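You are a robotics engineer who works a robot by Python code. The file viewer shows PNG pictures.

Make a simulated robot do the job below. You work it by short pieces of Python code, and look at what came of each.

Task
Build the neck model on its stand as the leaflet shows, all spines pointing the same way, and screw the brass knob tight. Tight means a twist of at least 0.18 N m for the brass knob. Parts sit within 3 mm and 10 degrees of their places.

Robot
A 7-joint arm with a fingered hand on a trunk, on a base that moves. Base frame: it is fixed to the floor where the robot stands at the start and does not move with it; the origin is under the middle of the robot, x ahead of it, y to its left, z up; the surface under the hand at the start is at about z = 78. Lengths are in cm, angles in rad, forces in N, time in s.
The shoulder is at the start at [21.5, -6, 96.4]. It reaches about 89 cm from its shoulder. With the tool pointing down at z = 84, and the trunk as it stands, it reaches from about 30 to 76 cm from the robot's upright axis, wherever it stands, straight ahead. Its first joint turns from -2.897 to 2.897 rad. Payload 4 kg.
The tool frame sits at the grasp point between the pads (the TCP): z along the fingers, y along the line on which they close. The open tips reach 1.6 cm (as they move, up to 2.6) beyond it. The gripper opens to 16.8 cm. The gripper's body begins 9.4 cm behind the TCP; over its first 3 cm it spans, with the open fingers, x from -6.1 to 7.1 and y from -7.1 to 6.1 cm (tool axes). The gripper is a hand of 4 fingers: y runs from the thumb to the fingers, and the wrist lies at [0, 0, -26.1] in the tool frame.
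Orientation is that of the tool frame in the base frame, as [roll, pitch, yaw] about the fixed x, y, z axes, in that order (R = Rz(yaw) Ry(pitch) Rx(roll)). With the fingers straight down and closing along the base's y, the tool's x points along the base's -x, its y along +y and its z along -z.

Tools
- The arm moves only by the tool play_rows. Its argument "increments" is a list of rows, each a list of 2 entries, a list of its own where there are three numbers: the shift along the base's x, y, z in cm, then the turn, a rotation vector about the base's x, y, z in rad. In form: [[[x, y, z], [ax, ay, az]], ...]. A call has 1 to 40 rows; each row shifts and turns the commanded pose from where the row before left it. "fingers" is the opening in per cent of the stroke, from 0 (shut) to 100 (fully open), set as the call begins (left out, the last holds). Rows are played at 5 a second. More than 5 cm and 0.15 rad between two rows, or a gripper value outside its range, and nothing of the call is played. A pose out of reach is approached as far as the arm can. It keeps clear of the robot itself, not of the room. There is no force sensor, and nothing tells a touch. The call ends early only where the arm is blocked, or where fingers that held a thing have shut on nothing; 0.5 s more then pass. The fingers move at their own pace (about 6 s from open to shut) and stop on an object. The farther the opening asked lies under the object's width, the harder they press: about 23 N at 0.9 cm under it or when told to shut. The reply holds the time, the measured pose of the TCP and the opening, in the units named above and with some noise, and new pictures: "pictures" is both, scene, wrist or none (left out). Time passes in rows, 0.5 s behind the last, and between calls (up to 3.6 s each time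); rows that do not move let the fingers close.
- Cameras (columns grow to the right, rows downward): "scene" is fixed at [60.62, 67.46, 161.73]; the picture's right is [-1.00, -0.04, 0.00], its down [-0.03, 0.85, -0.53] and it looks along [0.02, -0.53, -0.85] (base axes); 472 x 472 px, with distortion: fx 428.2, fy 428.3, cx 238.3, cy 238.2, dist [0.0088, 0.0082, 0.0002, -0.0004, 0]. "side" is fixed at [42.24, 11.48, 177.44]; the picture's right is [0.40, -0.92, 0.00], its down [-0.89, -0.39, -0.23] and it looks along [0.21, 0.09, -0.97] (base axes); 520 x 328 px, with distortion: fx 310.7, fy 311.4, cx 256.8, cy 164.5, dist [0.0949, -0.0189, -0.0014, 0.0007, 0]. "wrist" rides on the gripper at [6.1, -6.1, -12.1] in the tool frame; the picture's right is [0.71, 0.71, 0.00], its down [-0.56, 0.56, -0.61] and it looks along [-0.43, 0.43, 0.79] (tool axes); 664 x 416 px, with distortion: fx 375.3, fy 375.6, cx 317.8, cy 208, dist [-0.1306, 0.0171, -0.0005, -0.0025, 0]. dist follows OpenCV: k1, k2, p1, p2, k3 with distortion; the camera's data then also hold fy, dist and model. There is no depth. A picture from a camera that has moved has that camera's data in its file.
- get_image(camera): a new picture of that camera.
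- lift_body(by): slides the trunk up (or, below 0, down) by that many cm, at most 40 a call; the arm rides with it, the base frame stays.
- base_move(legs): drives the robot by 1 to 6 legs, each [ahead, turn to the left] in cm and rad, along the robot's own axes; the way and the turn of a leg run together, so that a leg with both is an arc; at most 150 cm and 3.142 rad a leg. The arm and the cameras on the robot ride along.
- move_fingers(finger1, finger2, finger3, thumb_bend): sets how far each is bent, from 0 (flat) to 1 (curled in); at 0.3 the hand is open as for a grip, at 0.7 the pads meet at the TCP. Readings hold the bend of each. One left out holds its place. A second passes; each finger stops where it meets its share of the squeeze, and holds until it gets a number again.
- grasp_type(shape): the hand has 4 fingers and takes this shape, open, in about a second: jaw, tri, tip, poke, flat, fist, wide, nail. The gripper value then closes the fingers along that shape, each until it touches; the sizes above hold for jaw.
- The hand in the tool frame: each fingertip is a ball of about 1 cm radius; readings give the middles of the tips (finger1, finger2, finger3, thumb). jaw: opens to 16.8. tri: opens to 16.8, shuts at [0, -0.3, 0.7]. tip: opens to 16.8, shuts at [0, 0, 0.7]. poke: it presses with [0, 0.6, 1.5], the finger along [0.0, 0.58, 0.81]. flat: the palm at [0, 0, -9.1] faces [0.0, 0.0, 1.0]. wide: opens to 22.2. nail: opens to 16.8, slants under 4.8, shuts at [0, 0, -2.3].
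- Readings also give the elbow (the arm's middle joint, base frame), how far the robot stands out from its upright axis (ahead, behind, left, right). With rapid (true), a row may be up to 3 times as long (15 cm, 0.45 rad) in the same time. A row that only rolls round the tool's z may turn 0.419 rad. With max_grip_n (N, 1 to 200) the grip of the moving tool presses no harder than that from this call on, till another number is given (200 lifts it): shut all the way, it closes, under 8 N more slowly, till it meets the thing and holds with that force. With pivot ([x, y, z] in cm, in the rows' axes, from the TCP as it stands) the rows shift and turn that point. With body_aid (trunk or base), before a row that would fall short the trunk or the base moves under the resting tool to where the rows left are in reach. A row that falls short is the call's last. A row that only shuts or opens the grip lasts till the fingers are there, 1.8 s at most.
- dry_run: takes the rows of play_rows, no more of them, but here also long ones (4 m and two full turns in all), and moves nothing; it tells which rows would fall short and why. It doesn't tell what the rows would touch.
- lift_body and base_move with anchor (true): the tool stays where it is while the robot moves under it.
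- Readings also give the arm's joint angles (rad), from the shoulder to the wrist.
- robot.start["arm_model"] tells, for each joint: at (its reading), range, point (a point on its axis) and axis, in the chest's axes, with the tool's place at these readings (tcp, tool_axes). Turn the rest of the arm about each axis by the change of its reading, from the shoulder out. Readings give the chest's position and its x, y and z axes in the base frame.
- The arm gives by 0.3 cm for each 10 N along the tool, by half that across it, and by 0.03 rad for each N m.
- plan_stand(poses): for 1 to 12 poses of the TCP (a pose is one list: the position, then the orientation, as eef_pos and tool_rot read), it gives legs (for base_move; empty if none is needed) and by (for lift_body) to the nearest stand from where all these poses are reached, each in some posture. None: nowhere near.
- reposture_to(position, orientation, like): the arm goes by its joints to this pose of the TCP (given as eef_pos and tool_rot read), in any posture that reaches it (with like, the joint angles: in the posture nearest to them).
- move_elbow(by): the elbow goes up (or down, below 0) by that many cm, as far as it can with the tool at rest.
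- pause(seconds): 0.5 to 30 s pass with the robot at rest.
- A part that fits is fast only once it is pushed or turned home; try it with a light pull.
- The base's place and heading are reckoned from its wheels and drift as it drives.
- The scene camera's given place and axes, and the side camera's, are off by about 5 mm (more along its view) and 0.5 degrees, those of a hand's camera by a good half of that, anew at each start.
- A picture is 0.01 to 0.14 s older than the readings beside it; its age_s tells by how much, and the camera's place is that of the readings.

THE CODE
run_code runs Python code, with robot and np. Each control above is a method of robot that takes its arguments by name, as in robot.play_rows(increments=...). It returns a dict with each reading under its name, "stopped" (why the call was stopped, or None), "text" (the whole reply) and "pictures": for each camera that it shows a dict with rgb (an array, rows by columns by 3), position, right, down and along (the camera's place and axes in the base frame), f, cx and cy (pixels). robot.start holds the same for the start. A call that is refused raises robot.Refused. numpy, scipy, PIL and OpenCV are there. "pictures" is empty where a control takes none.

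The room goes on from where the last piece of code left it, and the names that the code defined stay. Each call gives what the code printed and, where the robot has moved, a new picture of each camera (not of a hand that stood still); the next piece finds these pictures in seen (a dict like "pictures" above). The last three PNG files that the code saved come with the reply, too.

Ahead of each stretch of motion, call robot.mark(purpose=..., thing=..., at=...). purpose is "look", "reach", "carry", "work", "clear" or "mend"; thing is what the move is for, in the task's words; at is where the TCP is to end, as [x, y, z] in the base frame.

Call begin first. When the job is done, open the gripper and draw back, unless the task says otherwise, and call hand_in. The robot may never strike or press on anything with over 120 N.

Request:
begin()

```text
The code runs in /workdir/runs/start0.
time: 0.0
eef_pos: [45.09, 8.24, 108.47]
tool_rot: [3.141, 0.0, -3.141]
grip_width: 16.79
shape: jaw
bend: [0.3, 0.3, 0.3, 0.3]
fingertips: [[9.26, -0.02, 0.64], [-0.04, 9.29, 0.64], [-9.31, -0.05, 0.7], [0.05, -9.28, 0.67]]
joint angles: [0.37, -0.705, -0.099, 1.67, -0.881, 1.571, -0.354]
elbow: [22.29, -5.63, 130.89]
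trunk travel left (down, up): [-52.8, 6.2]
robot x, y, heading: [0.2, -0.39, -0.005]
stands out: [55.5, 25.5, 26.7, 26.7]
chest position: [-0.08, -0.05, 104.44]
chest axes: [[1.0, 0.0, 0.0], [0.0, 1.0, 0.0], [0.0, 0.0, 1.0]]
at 0 s; pictures: scene, wrist, side
```

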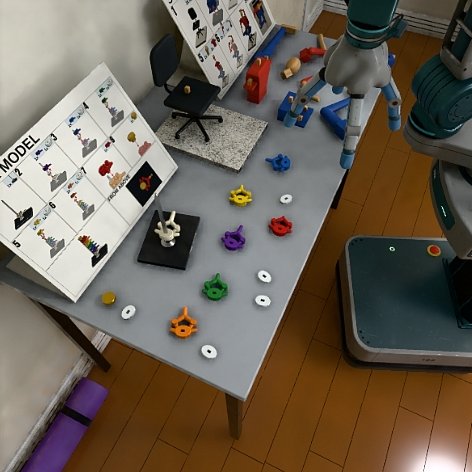

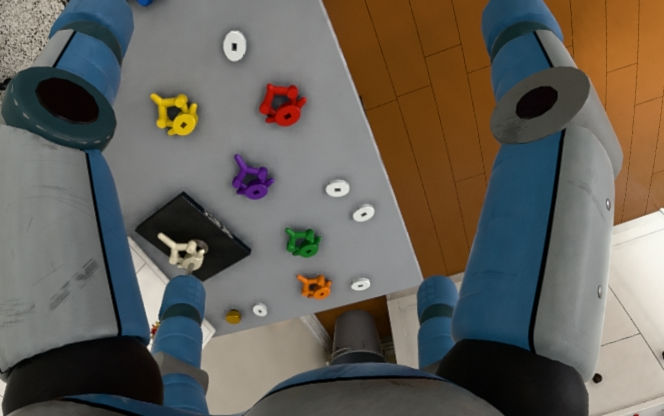

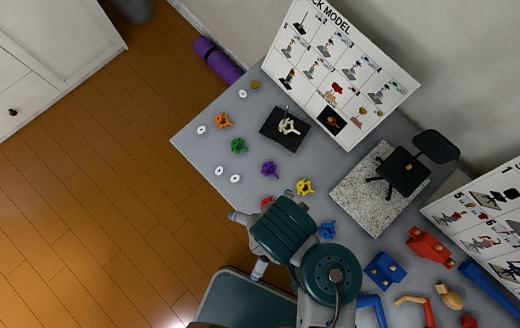

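```python
from PIL import Image
import cv2, os
print(robot.start.keys())
P=robot.start['pictures']
for k,v in P.items():
    print(k,{a:(b if a!='rgb' else b.shape) for a,b in v.items()})
def crop(img,box,s,name):
    im=Image.fromarray(img).crop(box); im=im.resize((int(im.width*s),int(im.height*s)),Image.LANCZOS); im.save(name)
crop(P['scene']['rgb'],(0,50,200,310),5,'a.png')
crop(P['side']['rgb'],(250,0,430,160),6,'b.png')
crop(P['wrist']['rgb'],(110,0,430,340),4,'c.png')
print(robot.start['arm_model'])
```

```text
dict_keys(['stopped', 'text', 'time', 'eef_pos', 'tool_rot', 'grip_width', 'shape', 'bend', 'fingertips', 'joint angles', 'elbow', 'trunk travel left (down, up)', 'robot x, y, heading', 'stands out', 'chest position', 'chest axes', 'pictures', 'arm_model'])
scene {'position': array([ 60.62,  67.46, 161.73]), 'right': array([-0.9992, -0.0393,  0.    ]), 'down': array([-0.0332,  0.8453, -0.5332]), 'along': array([ 0.0209, -0.5328, -0.846 ]), 'f': 428.2, 'cx': 238.3, 'cy': 238.2, 'fy': 428.3, 'dist': array([ 0.0088,  0.0082,  0.0002, -0.0004,  0.    ]), 'model': 'radial', 'age_s': 0.109, 'rgb': (472, 472, 3)}
wrist {'position': array([ 38.89,   2.05, 120.38]), 'right': array([-7.066e-01,  7.076e-01,  2.000e-04]), 'down': array([0.5587, 0.5578, 0.6138]), 'along': array([ 0.4342,  0.4337, -0.7895]), 'f': 375.3, 'cx': 317.8, 'cy': 208.0, 'fy': 375.6, 'dist': array([-0.1306,  0.0171, -0.0005, -0.0025,  0.    ]), 'model': 'radial', 'age_s': 0.047, 'rgb': (416, 664, 3)}
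side {'position': array([ 42.24,  11.48, 177.44]), 'right': array([ 0.3967, -0.9179,  0.    ]), 'down': array([-0.8935, -0.3862, -0.2293]), 'along': array([ 0.2105,  0.091 , -0.9733]), 'f': 310.7, 'cx': 256.8, 'cy': 164.5, 'fy': 311.4, 'dist': array([ 0.0949, -0.0189, -0.0014,  0.0007,  0.    ]), 'model': 'radial', 'age_s': 0.106, 'rgb': (328, 520, 3)}
{'at': [0.37053, -0.70441, -0.09931, 1.67028, -0.88209, 1.57062, -0.35483], 'range': [[-2.86234, 2.86234], [-2.35619, 2.35619], [-1.46608, 2.05949], [0.03491, 2.56563], [-1.46608, 1.46608], [-2.00713, 2.00713], [-3.00197, 3.00197]], 'point': [[6.0, 0.0, -15.97], [21.47, -6.02, -7.97], [21.47, -6.02, 0.01], [22.39, -5.7, 26.46], [42.38, 1.24, 30.05], [44.98, 8.26, 30.05], [44.98, 8.26, 23.05]], 'axis': [[0.0, 0.0, -1.0], [0.0, 0.0, -1.0], [-0.3278, 0.9448, 0.0], [-0.3278, 0.9448, 0.0], [-0.0001, 0.0, -1.0], [-0.9378, 0.3473, 0.0001], [-0.0001, 0.0001, -1.0]], 'slides': [False, False, False, False, False, False, False], 'tcp': [44.98, 8.26, 3.98], 'tool_axes': [[-1.0, -0.0001, 0.0001], [-0.0001, 1.0, 0.0001], [-0.0001, 0.0001, -1.0]]}
at 0 s; pictures: a.png, b.png, c.png
```

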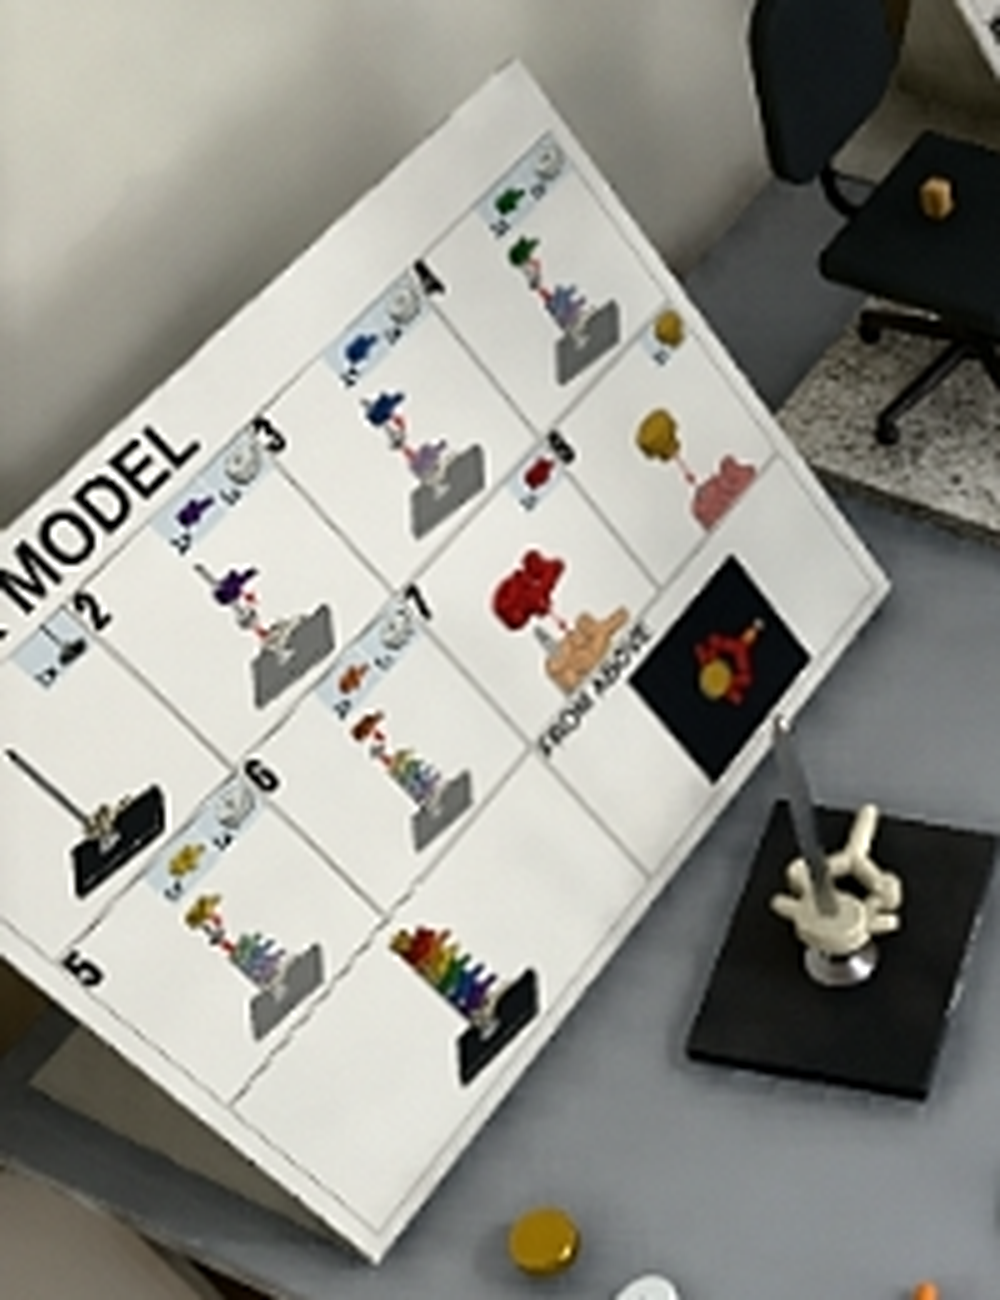

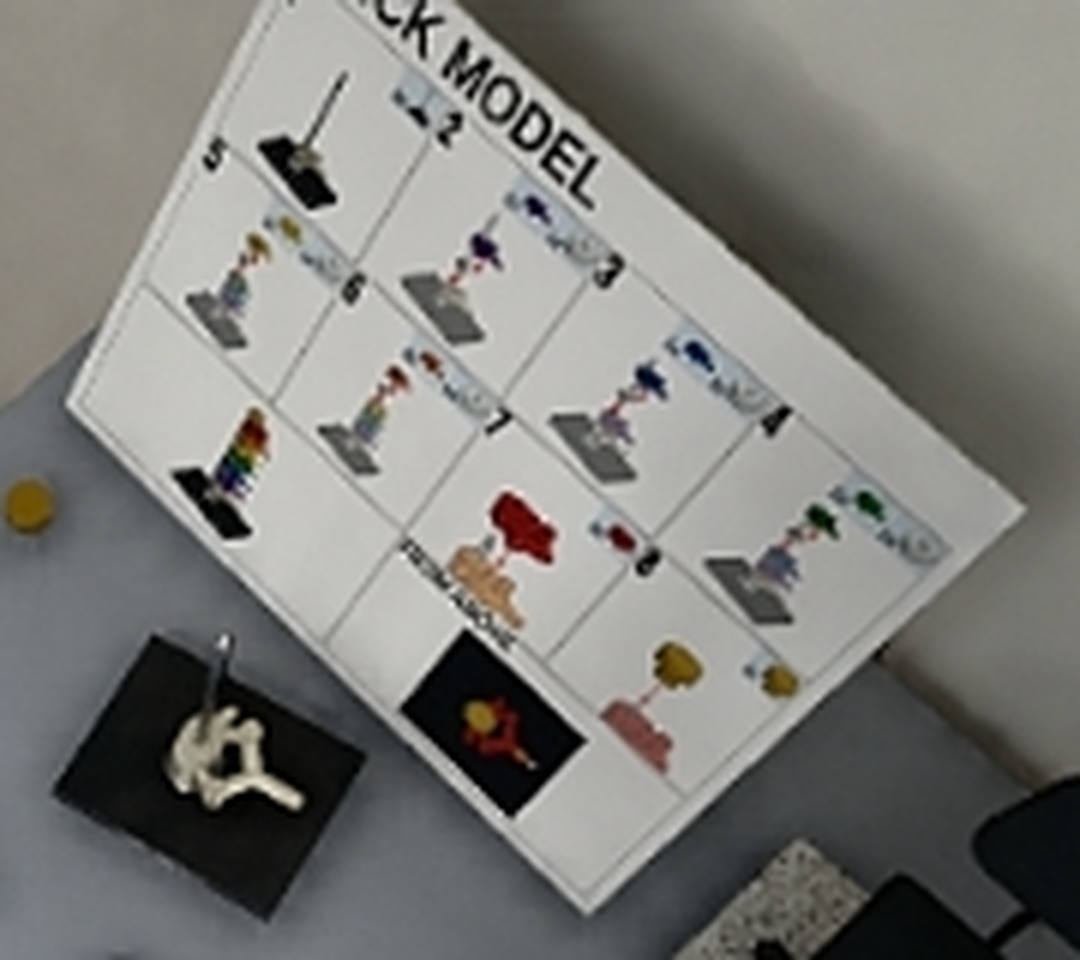

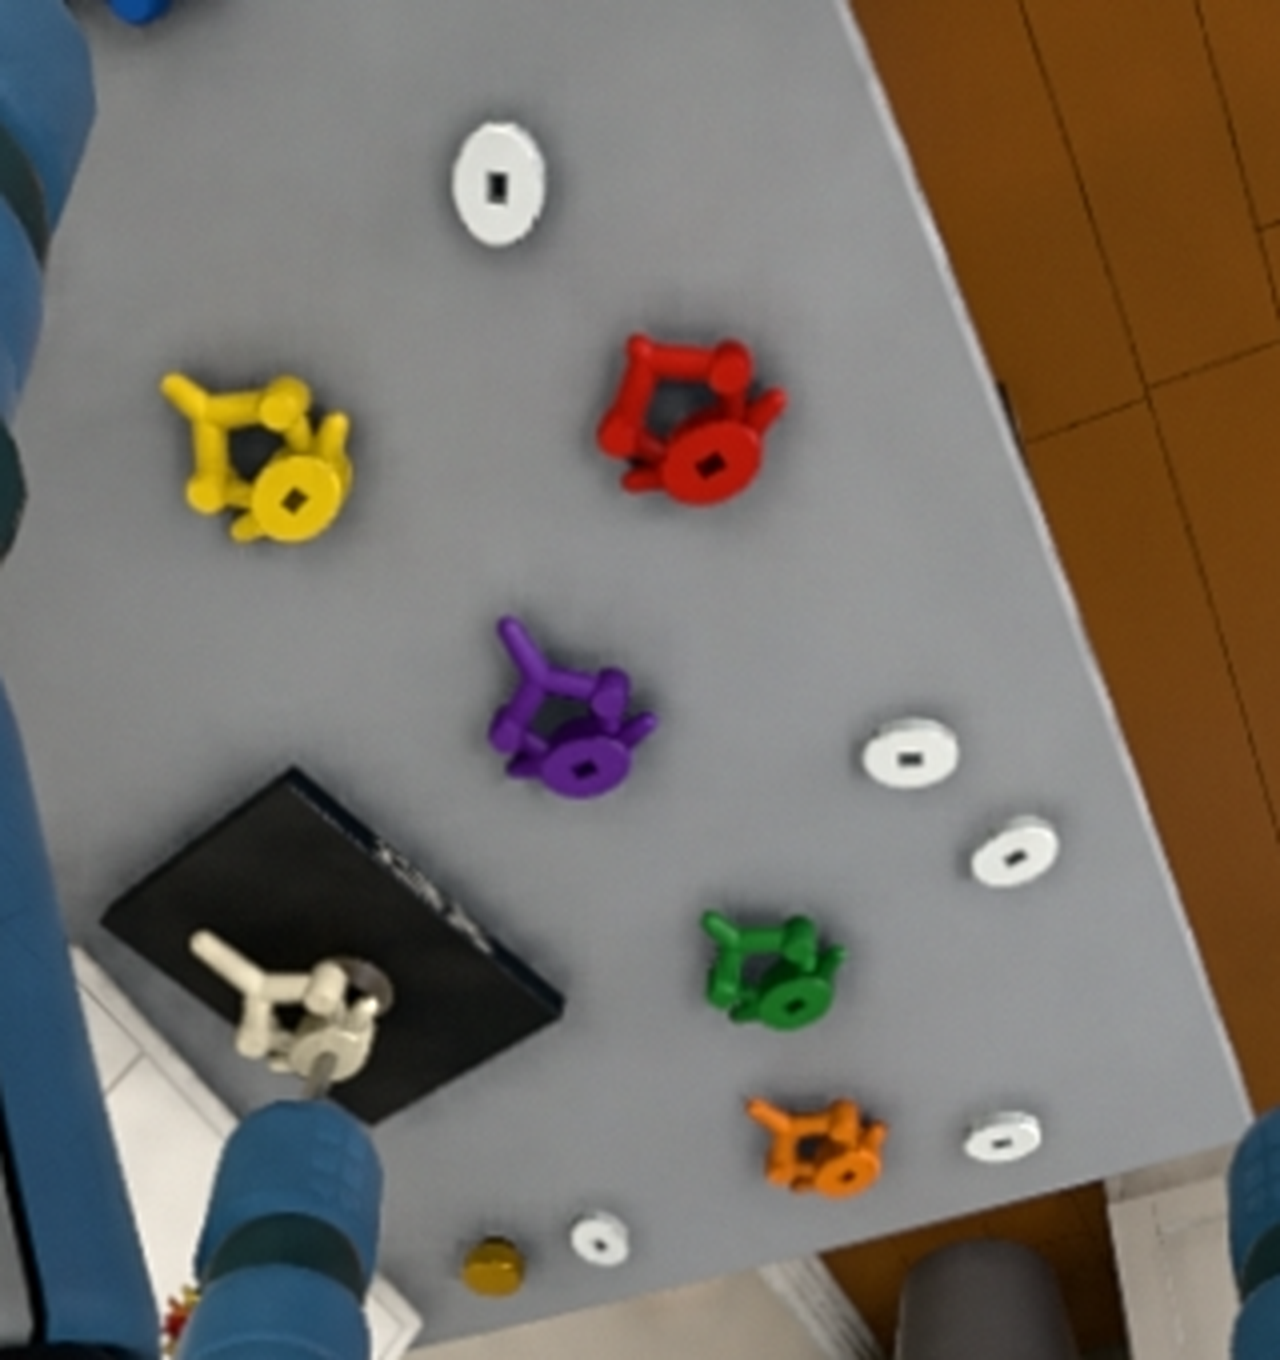

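```python
import time
def avg(cam,n=8):
    L=[]
    for i in range(n):
        r=robot.get_image(camera=cam); p=r['pictures'][cam]; L.append(p['rgb'].astype(np.float32))
    q=dict(p); q['rgb']=np.clip(np.mean(L,0)+.5,0,255).astype(np.uint8); q['f32']=np.mean(L,0); q['all']=L
    return q,r
t=time.time()
A0={}
for c in ['scene','side','wrist']:
    A0[c],r=avg(c,10)
    print(c,time.time()-t,np.std(A0[c]['all'],0).mean())
print(r['text'])
crop(A0['scene']['rgb'],(80,130,320,380),5,'a.png')
crop(A0['side']['rgb'],(180,65,350,250),6,'b.png')
crop(A0['wrist']['rgb'],(110,0,430,340),4,'c.png')
```

```text
scene 2.590884208679199 0.7223778
side 4.6694536209106445 0.7037903
wrist 7.632783889770508 7.43795
taken
at 0 s; pictures: a.png, b.png, c.png
```

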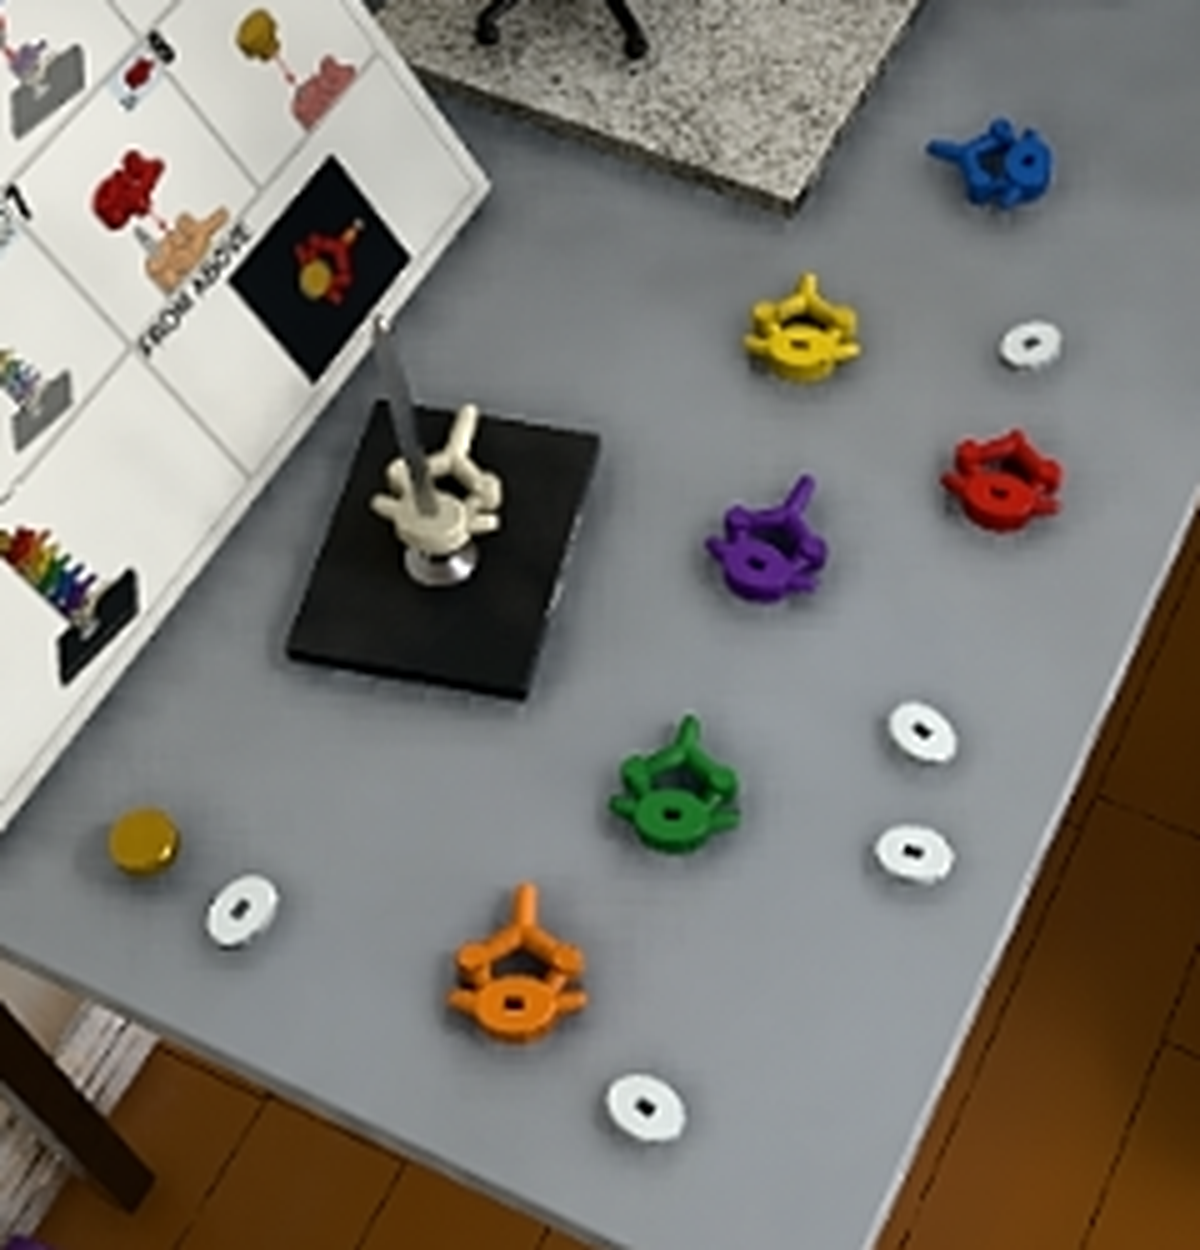

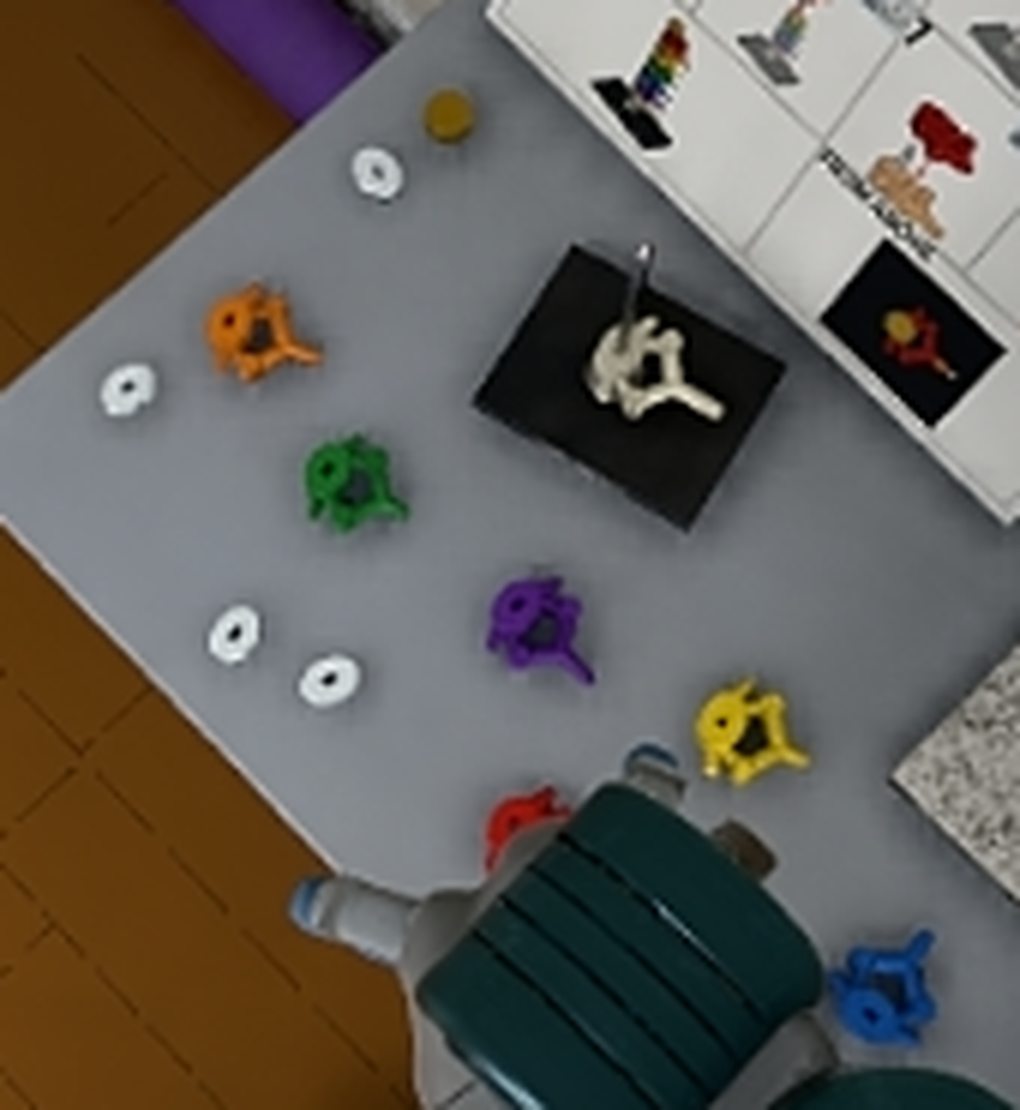

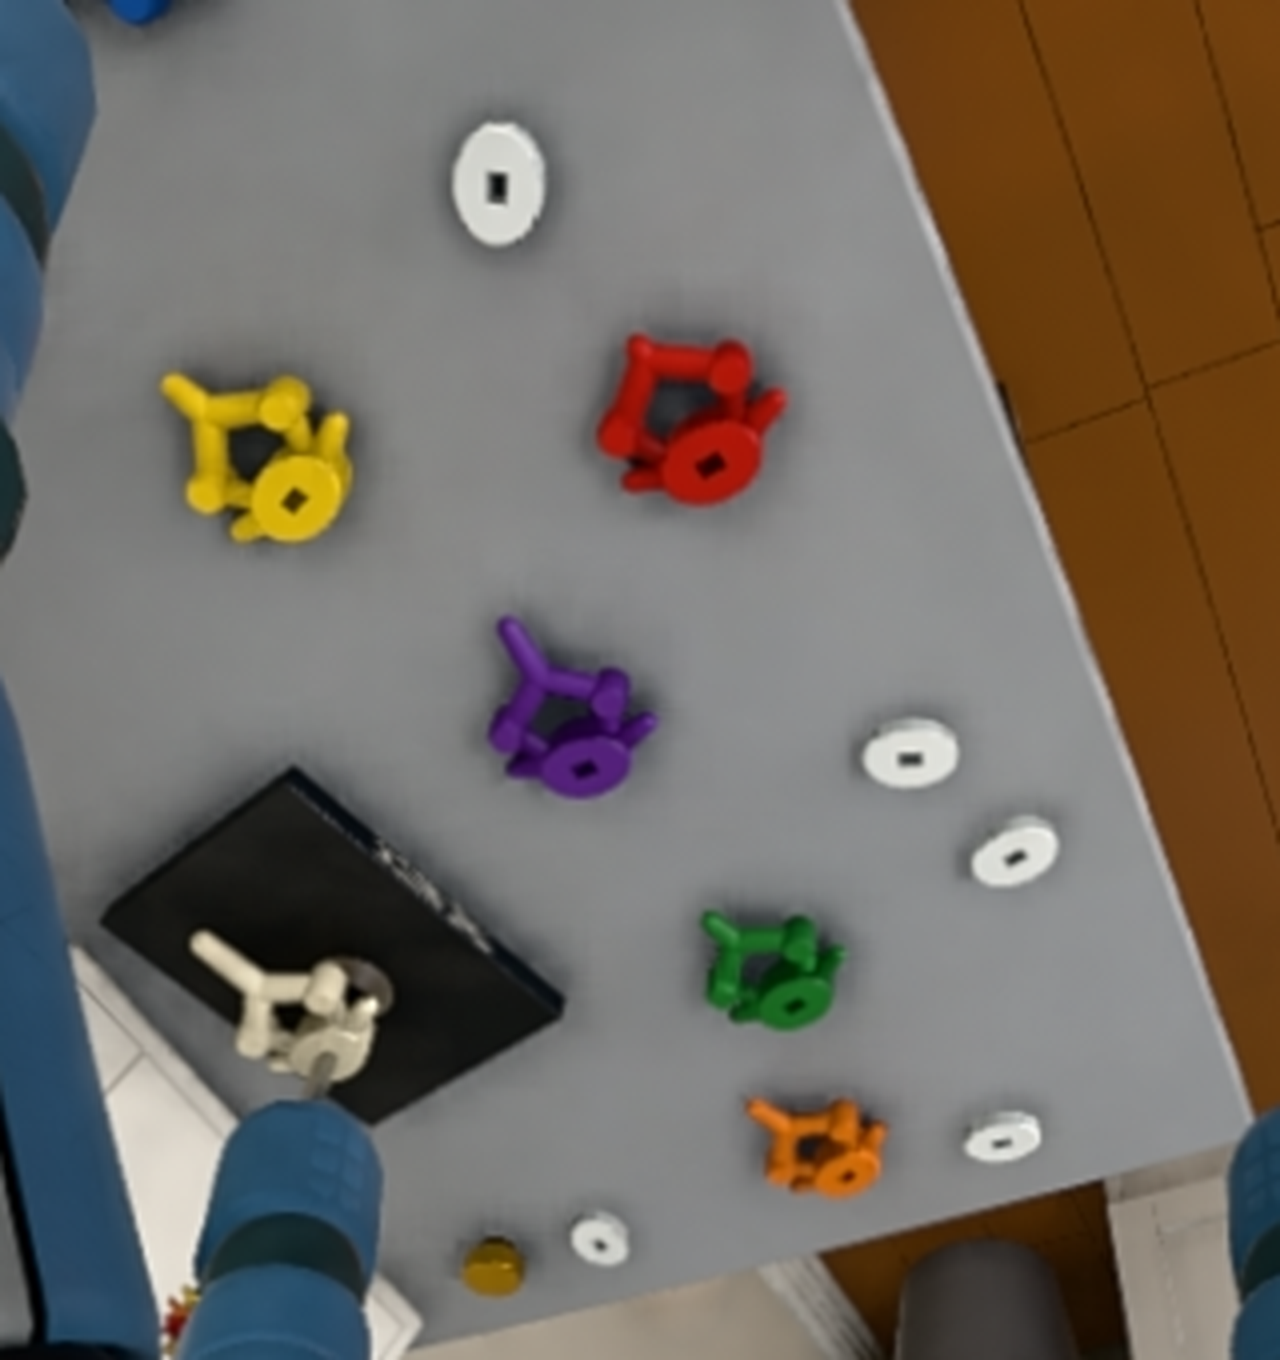

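```python
from scipy.spatial.transform import Rotation as Rot
from scipy.optimize import least_squares
np.set_printoptions(precision=3,suppress=True,linewidth=160)
def camR(c):
    M=np.array([c['right'],c['down'],c['along']]).T
    u,s,vt=np.linalg.svd(M); return u@vt
def KK(c): return np.array([[c['f'],0,c['cx']],[0,c['fy'],c['cy']],[0,0,1.]])
def proj(c,X):
    X=np.asarray(X,float); x=(X-c['position'])@camR(c)
    a=x[...,0]/x[...,2]; b=x[...,1]/x[...,2]; k1,k2,p1,p2,k3=c['dist']; r2=a*a+b*b
    d=1+k1*r2+k2*r2**2+k3*r2**3
    return np.stack([c['f']*(a*d+2*p1*a*b+p2*(r2+2*a*a))+c['cx'], c['fy']*(b*d+p1*(r2+2*b*b)+2*p2*a*b)+c['cy']],-1)
def ray(c,uv):
    uv=np.asarray(uv,float); p=cv2.undistortPointsIter(uv.reshape(-1,1,2),KK(c),np.array(c['dist'],float),None,None,(3,50,1e-9)).reshape(-1,2)
    d=np.c_[p,np.ones(len(p))]@camR(c).T; d/=np.linalg.norm(d,axis=1)[:,None]
    return d.reshape(uv.shape[:-1]+(3,))
def onz(c,uv,z):
    d=ray(c,uv); return c['position']+d*((z-c['position'][2])/d[...,2])[...,None]
def tri(obs):
    A=np.zeros((3,3));b=np.zeros(3)
    for c,uv in obs:
        d=ray(c,uv);M=np.eye(3)-np.outer(d,d);A+=M;b+=M@c['position']
    X=np.linalg.solve(A,b)
    return X,[proj(c,X)-uv for c,uv in obs]
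def px(p,box,s): return (np.array(p,float)+.5)/s-.5+np.array(box[:2])
sc=lambda *p:px(p,(80,130),5); sd=lambda *p:px(p,(180,65),6); wr=lambda *p:px(p,(110,0),4)
pts={'d1':(sc(1031,342),None,wr(498,187)),'d2':(sc(922,730),sd(329,679),wr(910,759)),'d3':(sc(913,851),sd(234,633),wr(1015,858)),
'd4':(sc(645,1106),sd(128,387),wr(1002,1143)),'d5':(sc(240,908),sd(377,172),wr(599,1244)),
'yellow':(sc(799,344),sd(722,723),wr(294,500)),'red':(sc(999,493),sd(514,823),wr(710,465)),'purple':(sc(755,564),sd(516,605),wr(584,768)),
'green':(sc(672,814),sd(326,470),wr(795,1005)),'orange':(sc(514,1002),sd(228,320),wr(848,1176)),'blue':(sc(1029,160),sd(871,1016),None),
'knob':(sc(142,838),sd(450,114),wr(493,1273)),'tip':(sc(381,318),sd(645,247),None),'rodbase':(sc(428,512),sd(622,356),wr(324,1057)),
's1':(sc(378,400),sd(787,367),wr(100,920)),'s2':(sc(600,436),sd(689,529),wr(292,772)),'s3':(sc(526,690),sd(473,402),wr(563,1013)),'s4':(sc(286,650),sd(574,244),wr(372,1125))}
X0={}
for k,v in pts.items():
    o=[(A0[c],u) for c,u in zip(['scene','side','wrist'],v) if u is not None]
    X,e=tri(o); X0[k]=X; print(k,X,np.array(e).ravel())
```

```text
d1 [51.989  3.2   79.162] [-1.565 -1.053  4.014 -1.554]
d2 [56.948 24.886 79.243] [-0.95   0.228  2.254 -0.155  5.992  0.54 ]
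d3 [57.251 30.605 79.238] [-0.837  0.456  2.317 -0.248  5.56   0.499]
d4 [67.565 41.807 79.29 ] [-0.744  0.487  2.335 -0.299  4.711  0.39 ]
d5 [84.689 34.247 79.449] [-0.379  0.25   2.481 -0.147  4.633  0.675]
yellow [62.853  4.816 80.332] [-0.151 -0.511  2.205 -0.185  7.002  1.165]
red [53.603 12.854 79.997] [-1.136 -0.242  1.927  0.087  6.715  0.687]
purple [64.463 17.171 80.039] [-0.628 -0.096  2.384 -0.039  6.368  0.958]
green [67.336 29.63  80.037] [-0.74   0.221  2.396 -0.159  5.473  0.623]
orange [73.002 38.107 80.085] [-0.705  0.573  2.412  0.006  4.527  0.833]
blue [51.621 -6.796 80.727] [ 0.156  0.054  0.085 -0.109]
knob [89.072 31.678 80.235] [-0.51   0.36   2.351  0.215  4.147  1.008]
tip [78.039 17.835 97.805] [ 0.613  0.272  0.248 -0.394]
rodbase [78.515 17.17  83.611] [ 0.023 -0.471  2.277 -0.529  5.905  0.195]
s1 [82.577  8.743 80.044] [-0.322 -0.329  2.174  0.311  5.452  1.339]
s2 [71.984 10.274 79.75 ] [-0.296 -0.031  2.081  0.315  5.082  1.587]
s3 [74.077 23.853 79.83 ] [-0.669 -0.035  2.241  0.042  5.246  0.785]
s4 [84.751 22.303 79.92 ] [-0.599 -0.152  2.188  0.174  4.861  0.834]
at 0 s; pictures: none, as the robot has not moved
```

```python
src=np.float32([px(p,(0,50),5) for p in [(515,60),(890,585),(378,1262)]])
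# leaflet corners via triangulation
TR,_=tri([(A0['scene'],src[0]),(A0['side'],px((1025,508),(250,0),6))])
BR,_=tri([(A0['scene'],src[1]),(A0['side'],px((587,915),(250,0),6))])
BL,_=tri([(A0['scene'],src[2]),(A0['side'],px((66,403),(250,0),6))])
TL=TR+BL-BR
print(TL,TR,BL,BR)
W,H=1400,int(1400*np.linalg.norm(TR-BR)/np.linalg.norm(BL-BR))
u,v=np.meshgrid(np.linspace(0,1,W),np.linspace(0,1,H))
G=TL+u[...,None]*(TR-TL)+v[...,None]*(BL-TL)
m=proj(A0['scene'],G).astype(np.float32)
Image.fromarray(cv2.remap(A0['scene']['rgb'],m[...,0],m[...,1],cv2.INTER_LANCZOS4)).save('a.png')
crop(A0['scene']['rgb'],(135,185,205,275),12,'b.png')
crop(A0['side']['rgb'],(255,100,315,158),16,'c.png')
```

```text
[108.861  26.948 105.648] [ 92.197 -10.65  105.378] [95.348 32.992 80.37 ] [78.684 -4.606 80.1  ]
at 0 s; pictures: a.png, b.png, c.png
```

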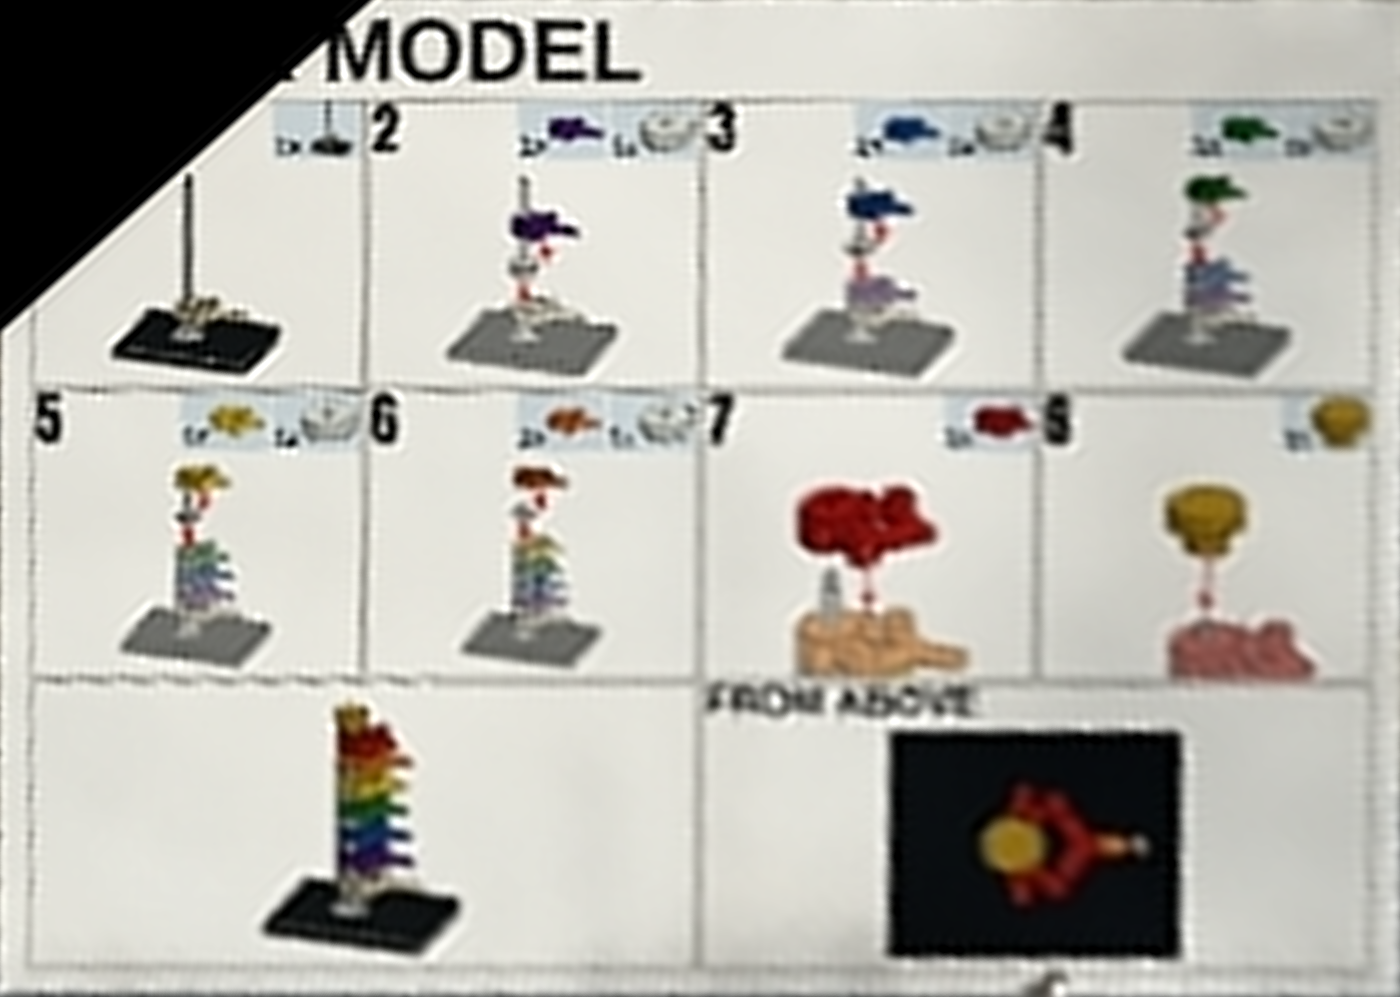

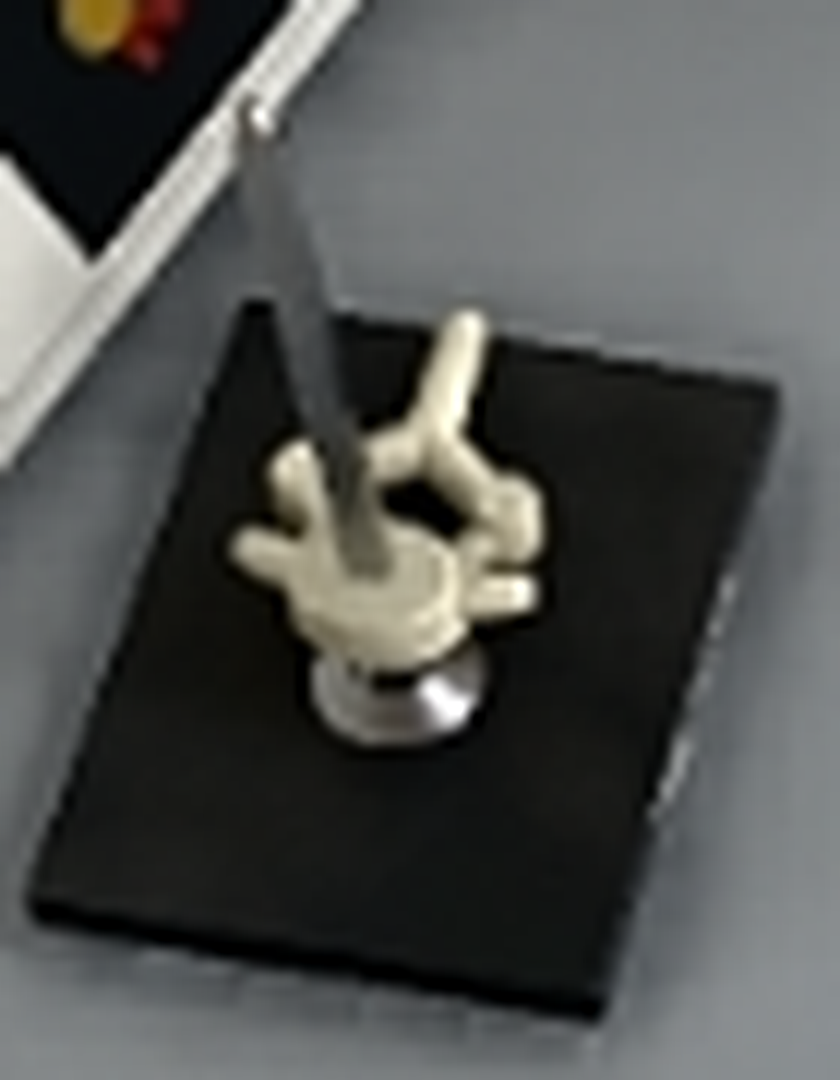

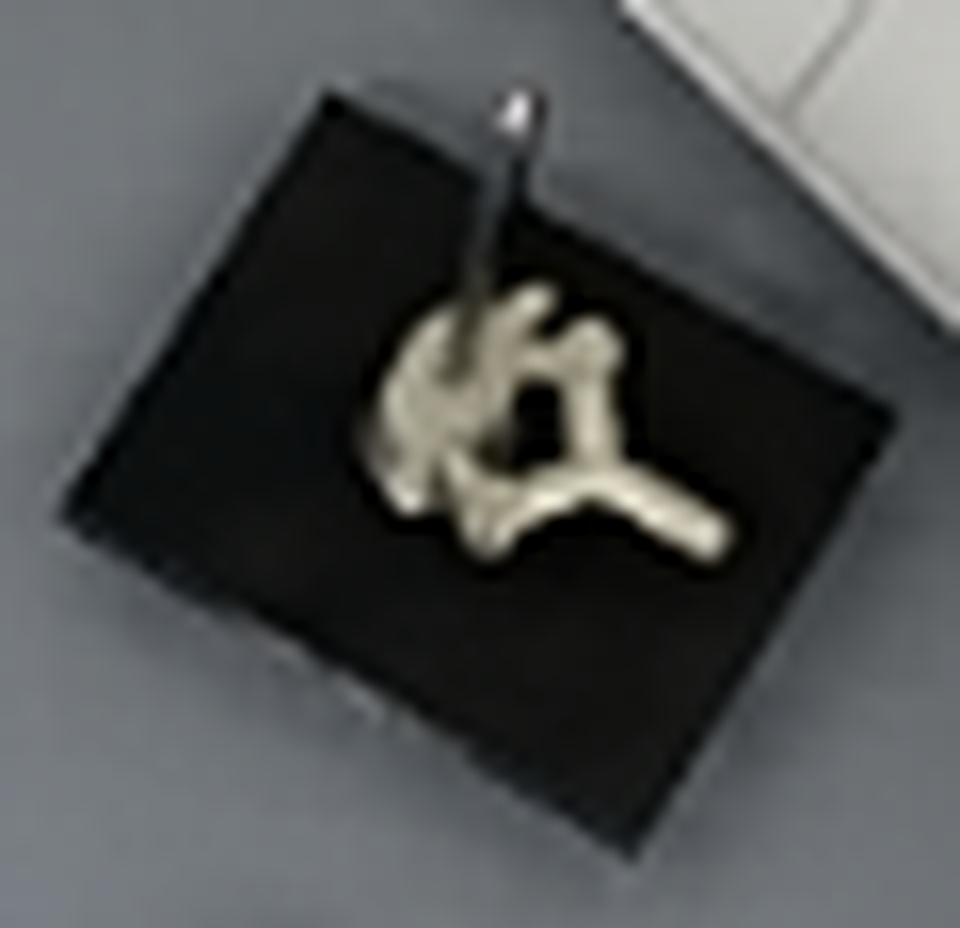

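```python
from PIL import ImageDraw
def topview(c,x0,x1,y0,y1,z,s,grid=None):
    # picture: up = +x, left = +y
    xs=np.arange(x1,x0,-1/s); ys=np.arange(y1,y0,-1/s)
    Y,X=np.meshgrid(ys,xs); G=np.stack([X,Y,np.full_like(X,z)],-1)
    m=proj(c,G).astype(np.float32)
    im=cv2.remap(c['rgb'],m[...,0],m[...,1],cv2.INTER_CUBIC)
    if grid:
        I=Image.fromarray(im); d=ImageDraw.Draw(I,'RGBA')
        for x in np.arange(np.ceil(x0/grid)*grid,x1,grid):
            d.line([(0,(x1-x)*s),(I.width,(x1-x)*s)],fill=(0,255,255,70)); d.text((2,(x1-x)*s),'%g'%x,fill=(0,255,255,255))
        for y in np.arange(np.ceil(y0/grid)*grid,y1,grid):
            d.line([((y1-y)*s,0),((y1-y)*s,I.height)],fill=(0,255,255,70)); d.text(((y1-y)*s,2),'%g'%y,fill=(0,255,255,255))
        im=np.array(I)
    return im
def save(im,n): Image.fromarray(im).save(n)
save(topview(A0['scene'],20,115,-50,65,78.3,10,10),'a.png')
save(topview(A0['wrist'],48,72,-2,34,79.8,36,2),'b.png')
print(onz(A0['scene'],[(245,397),(396,55),(5,262)],78.3), onz(A0['scene'],[(236,437),(335,207),(105,370)],0))
def Rdown(psi): return Rot.from_euler('z',psi).as_matrix()@np.diag([-1.,1,-1])
def rpy(R): return Rot.from_matrix(R).as_euler('xyz')
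poses=[list(X0[k][:2])+[80]+list(rpy(Rdown(0))) for k in ['d1','d2','d3','d4','d5','yellow','red','purple','orange','blue','knob']]+[[78.3,17.3,102]+list(rpy(Rdown(0)))]
print(robot.plan_stand(poses=[[float(a) for a in p] for p in poses])['text'])
L=[robot.get_image(camera='wrist') for i in range(6)]
for r in L: print(r['pictures']['wrist']['position'],r['pictures']['wrist']['right'],r['pictures']['wrist']['age_s'])
print(L[0].keys())
```

```text
[[ 60.057  49.83   78.3  ]
 [ 15.859 -54.966  78.3  ]
 [114.113  23.171  78.3  ]] [[ 62.22   46.561   0.   ]
 [ 20.093 -53.412   0.   ]
 [112.036  25.634   0.   ]]
legs: [[0.0, 0.785], [31.82, 0.0], [0.0, -0.785]]
by: -10.0
[ 38.89   2.05 120.38] [-0.707  0.708  0.   ] 0.047
[ 38.89   2.05 120.38] [-0.707  0.708  0.   ] 0.047
[ 38.89   2.05 120.38] [-0.707  0.708  0.   ] 0.047
[ 38.89   2.05 120.38] [-0.707  0.708  0.   ] 0.047
[ 38.89   2.05 120.38] [-0.707  0.708  0.   ] 0.047
[ 38.89   2.05 120.38] [-0.707  0.708  0.   ] 0.047
dict_keys(['stopped', 'text', 'taken', 'pictures'])
at 0 s; pictures: scene, wrist, side, a.png, b.png
```

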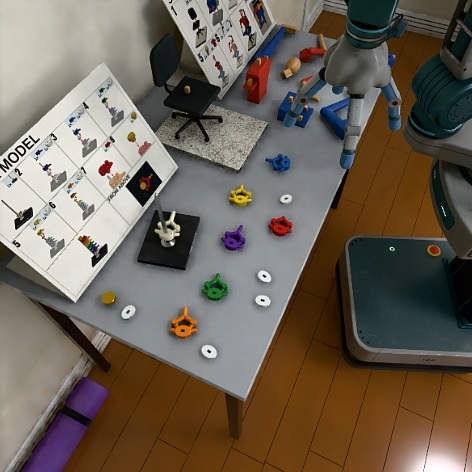

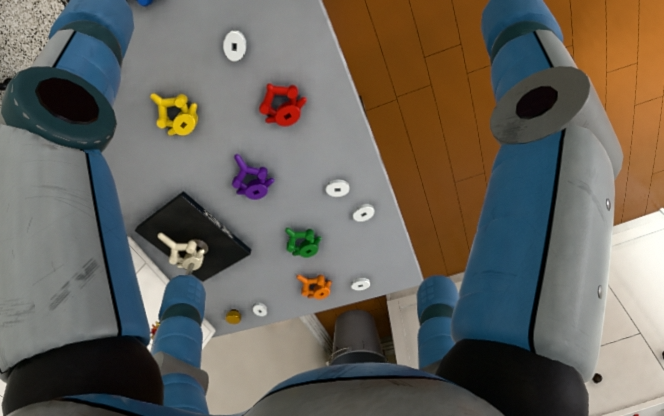

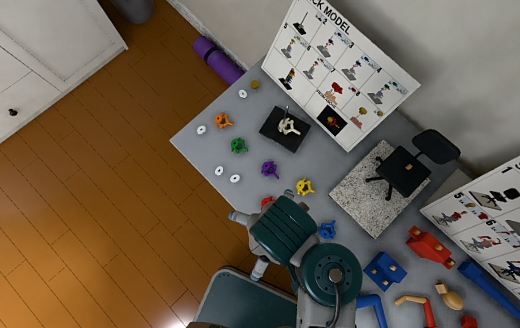

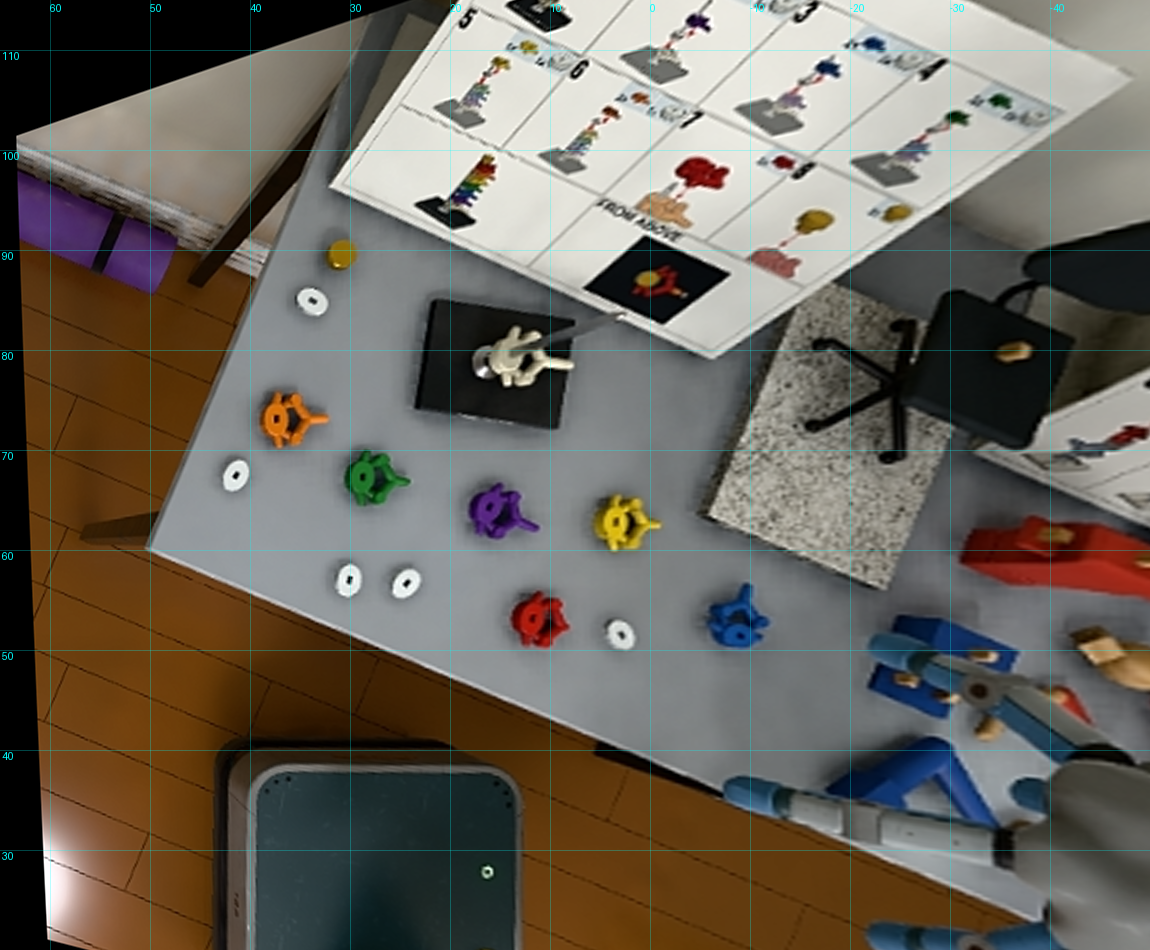

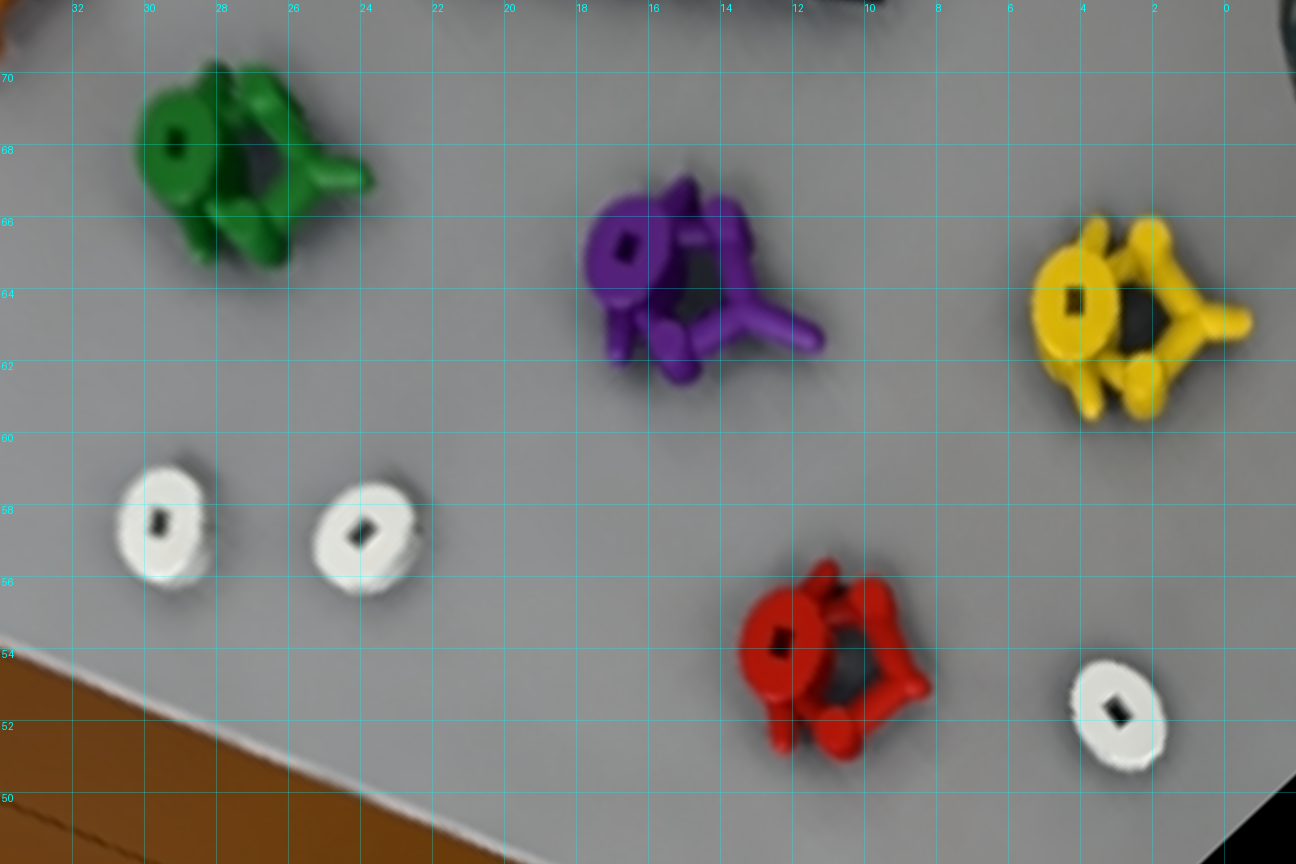

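```python
AM=robot.start['arm_model']
def fk_chest(q):
    T=np.eye(4)
    for a,a0,p,ax in zip(q,AM['at'],AM['point'],AM['axis']):
        ax=np.array(ax)/np.linalg.norm(ax); R=Rot.from_rotvec(ax*(a-a0)).as_matrix(); M=np.eye(4); M[:3,:3]=R; M[:3,3]=np.array(p)-R@np.array(p); T=T@M
    return T[:3,:3]@np.array(AM['tcp'])+T[:3,3], T[:3,:3]@np.array(AM['tool_axes']).T
save(topview(A0['side'],-40,160,-60,180,0,5,20),'a.png')
im=cv2.resize(A0['scene']['rgb'],None,fx=4,fy=4,interpolation=cv2.INTER_CUBIC)
t=np.linspace(0,6.28,60)
for z,col in [(84,(255,0,0)),(88.5,(0,255,0)),(93,(0,0,255))]:
    for p in proj(A0['scene'],np.c_[21.5+7*np.cos(t),-6+7*np.sin(t),0*t+z]): cv2.circle(im,tuple(((p+.5)*4).astype(int)),1,col,-1)
save(im[:1100,1050:],'b.png')
```

```text
at 0 s; pictures: a.png, b.png
```

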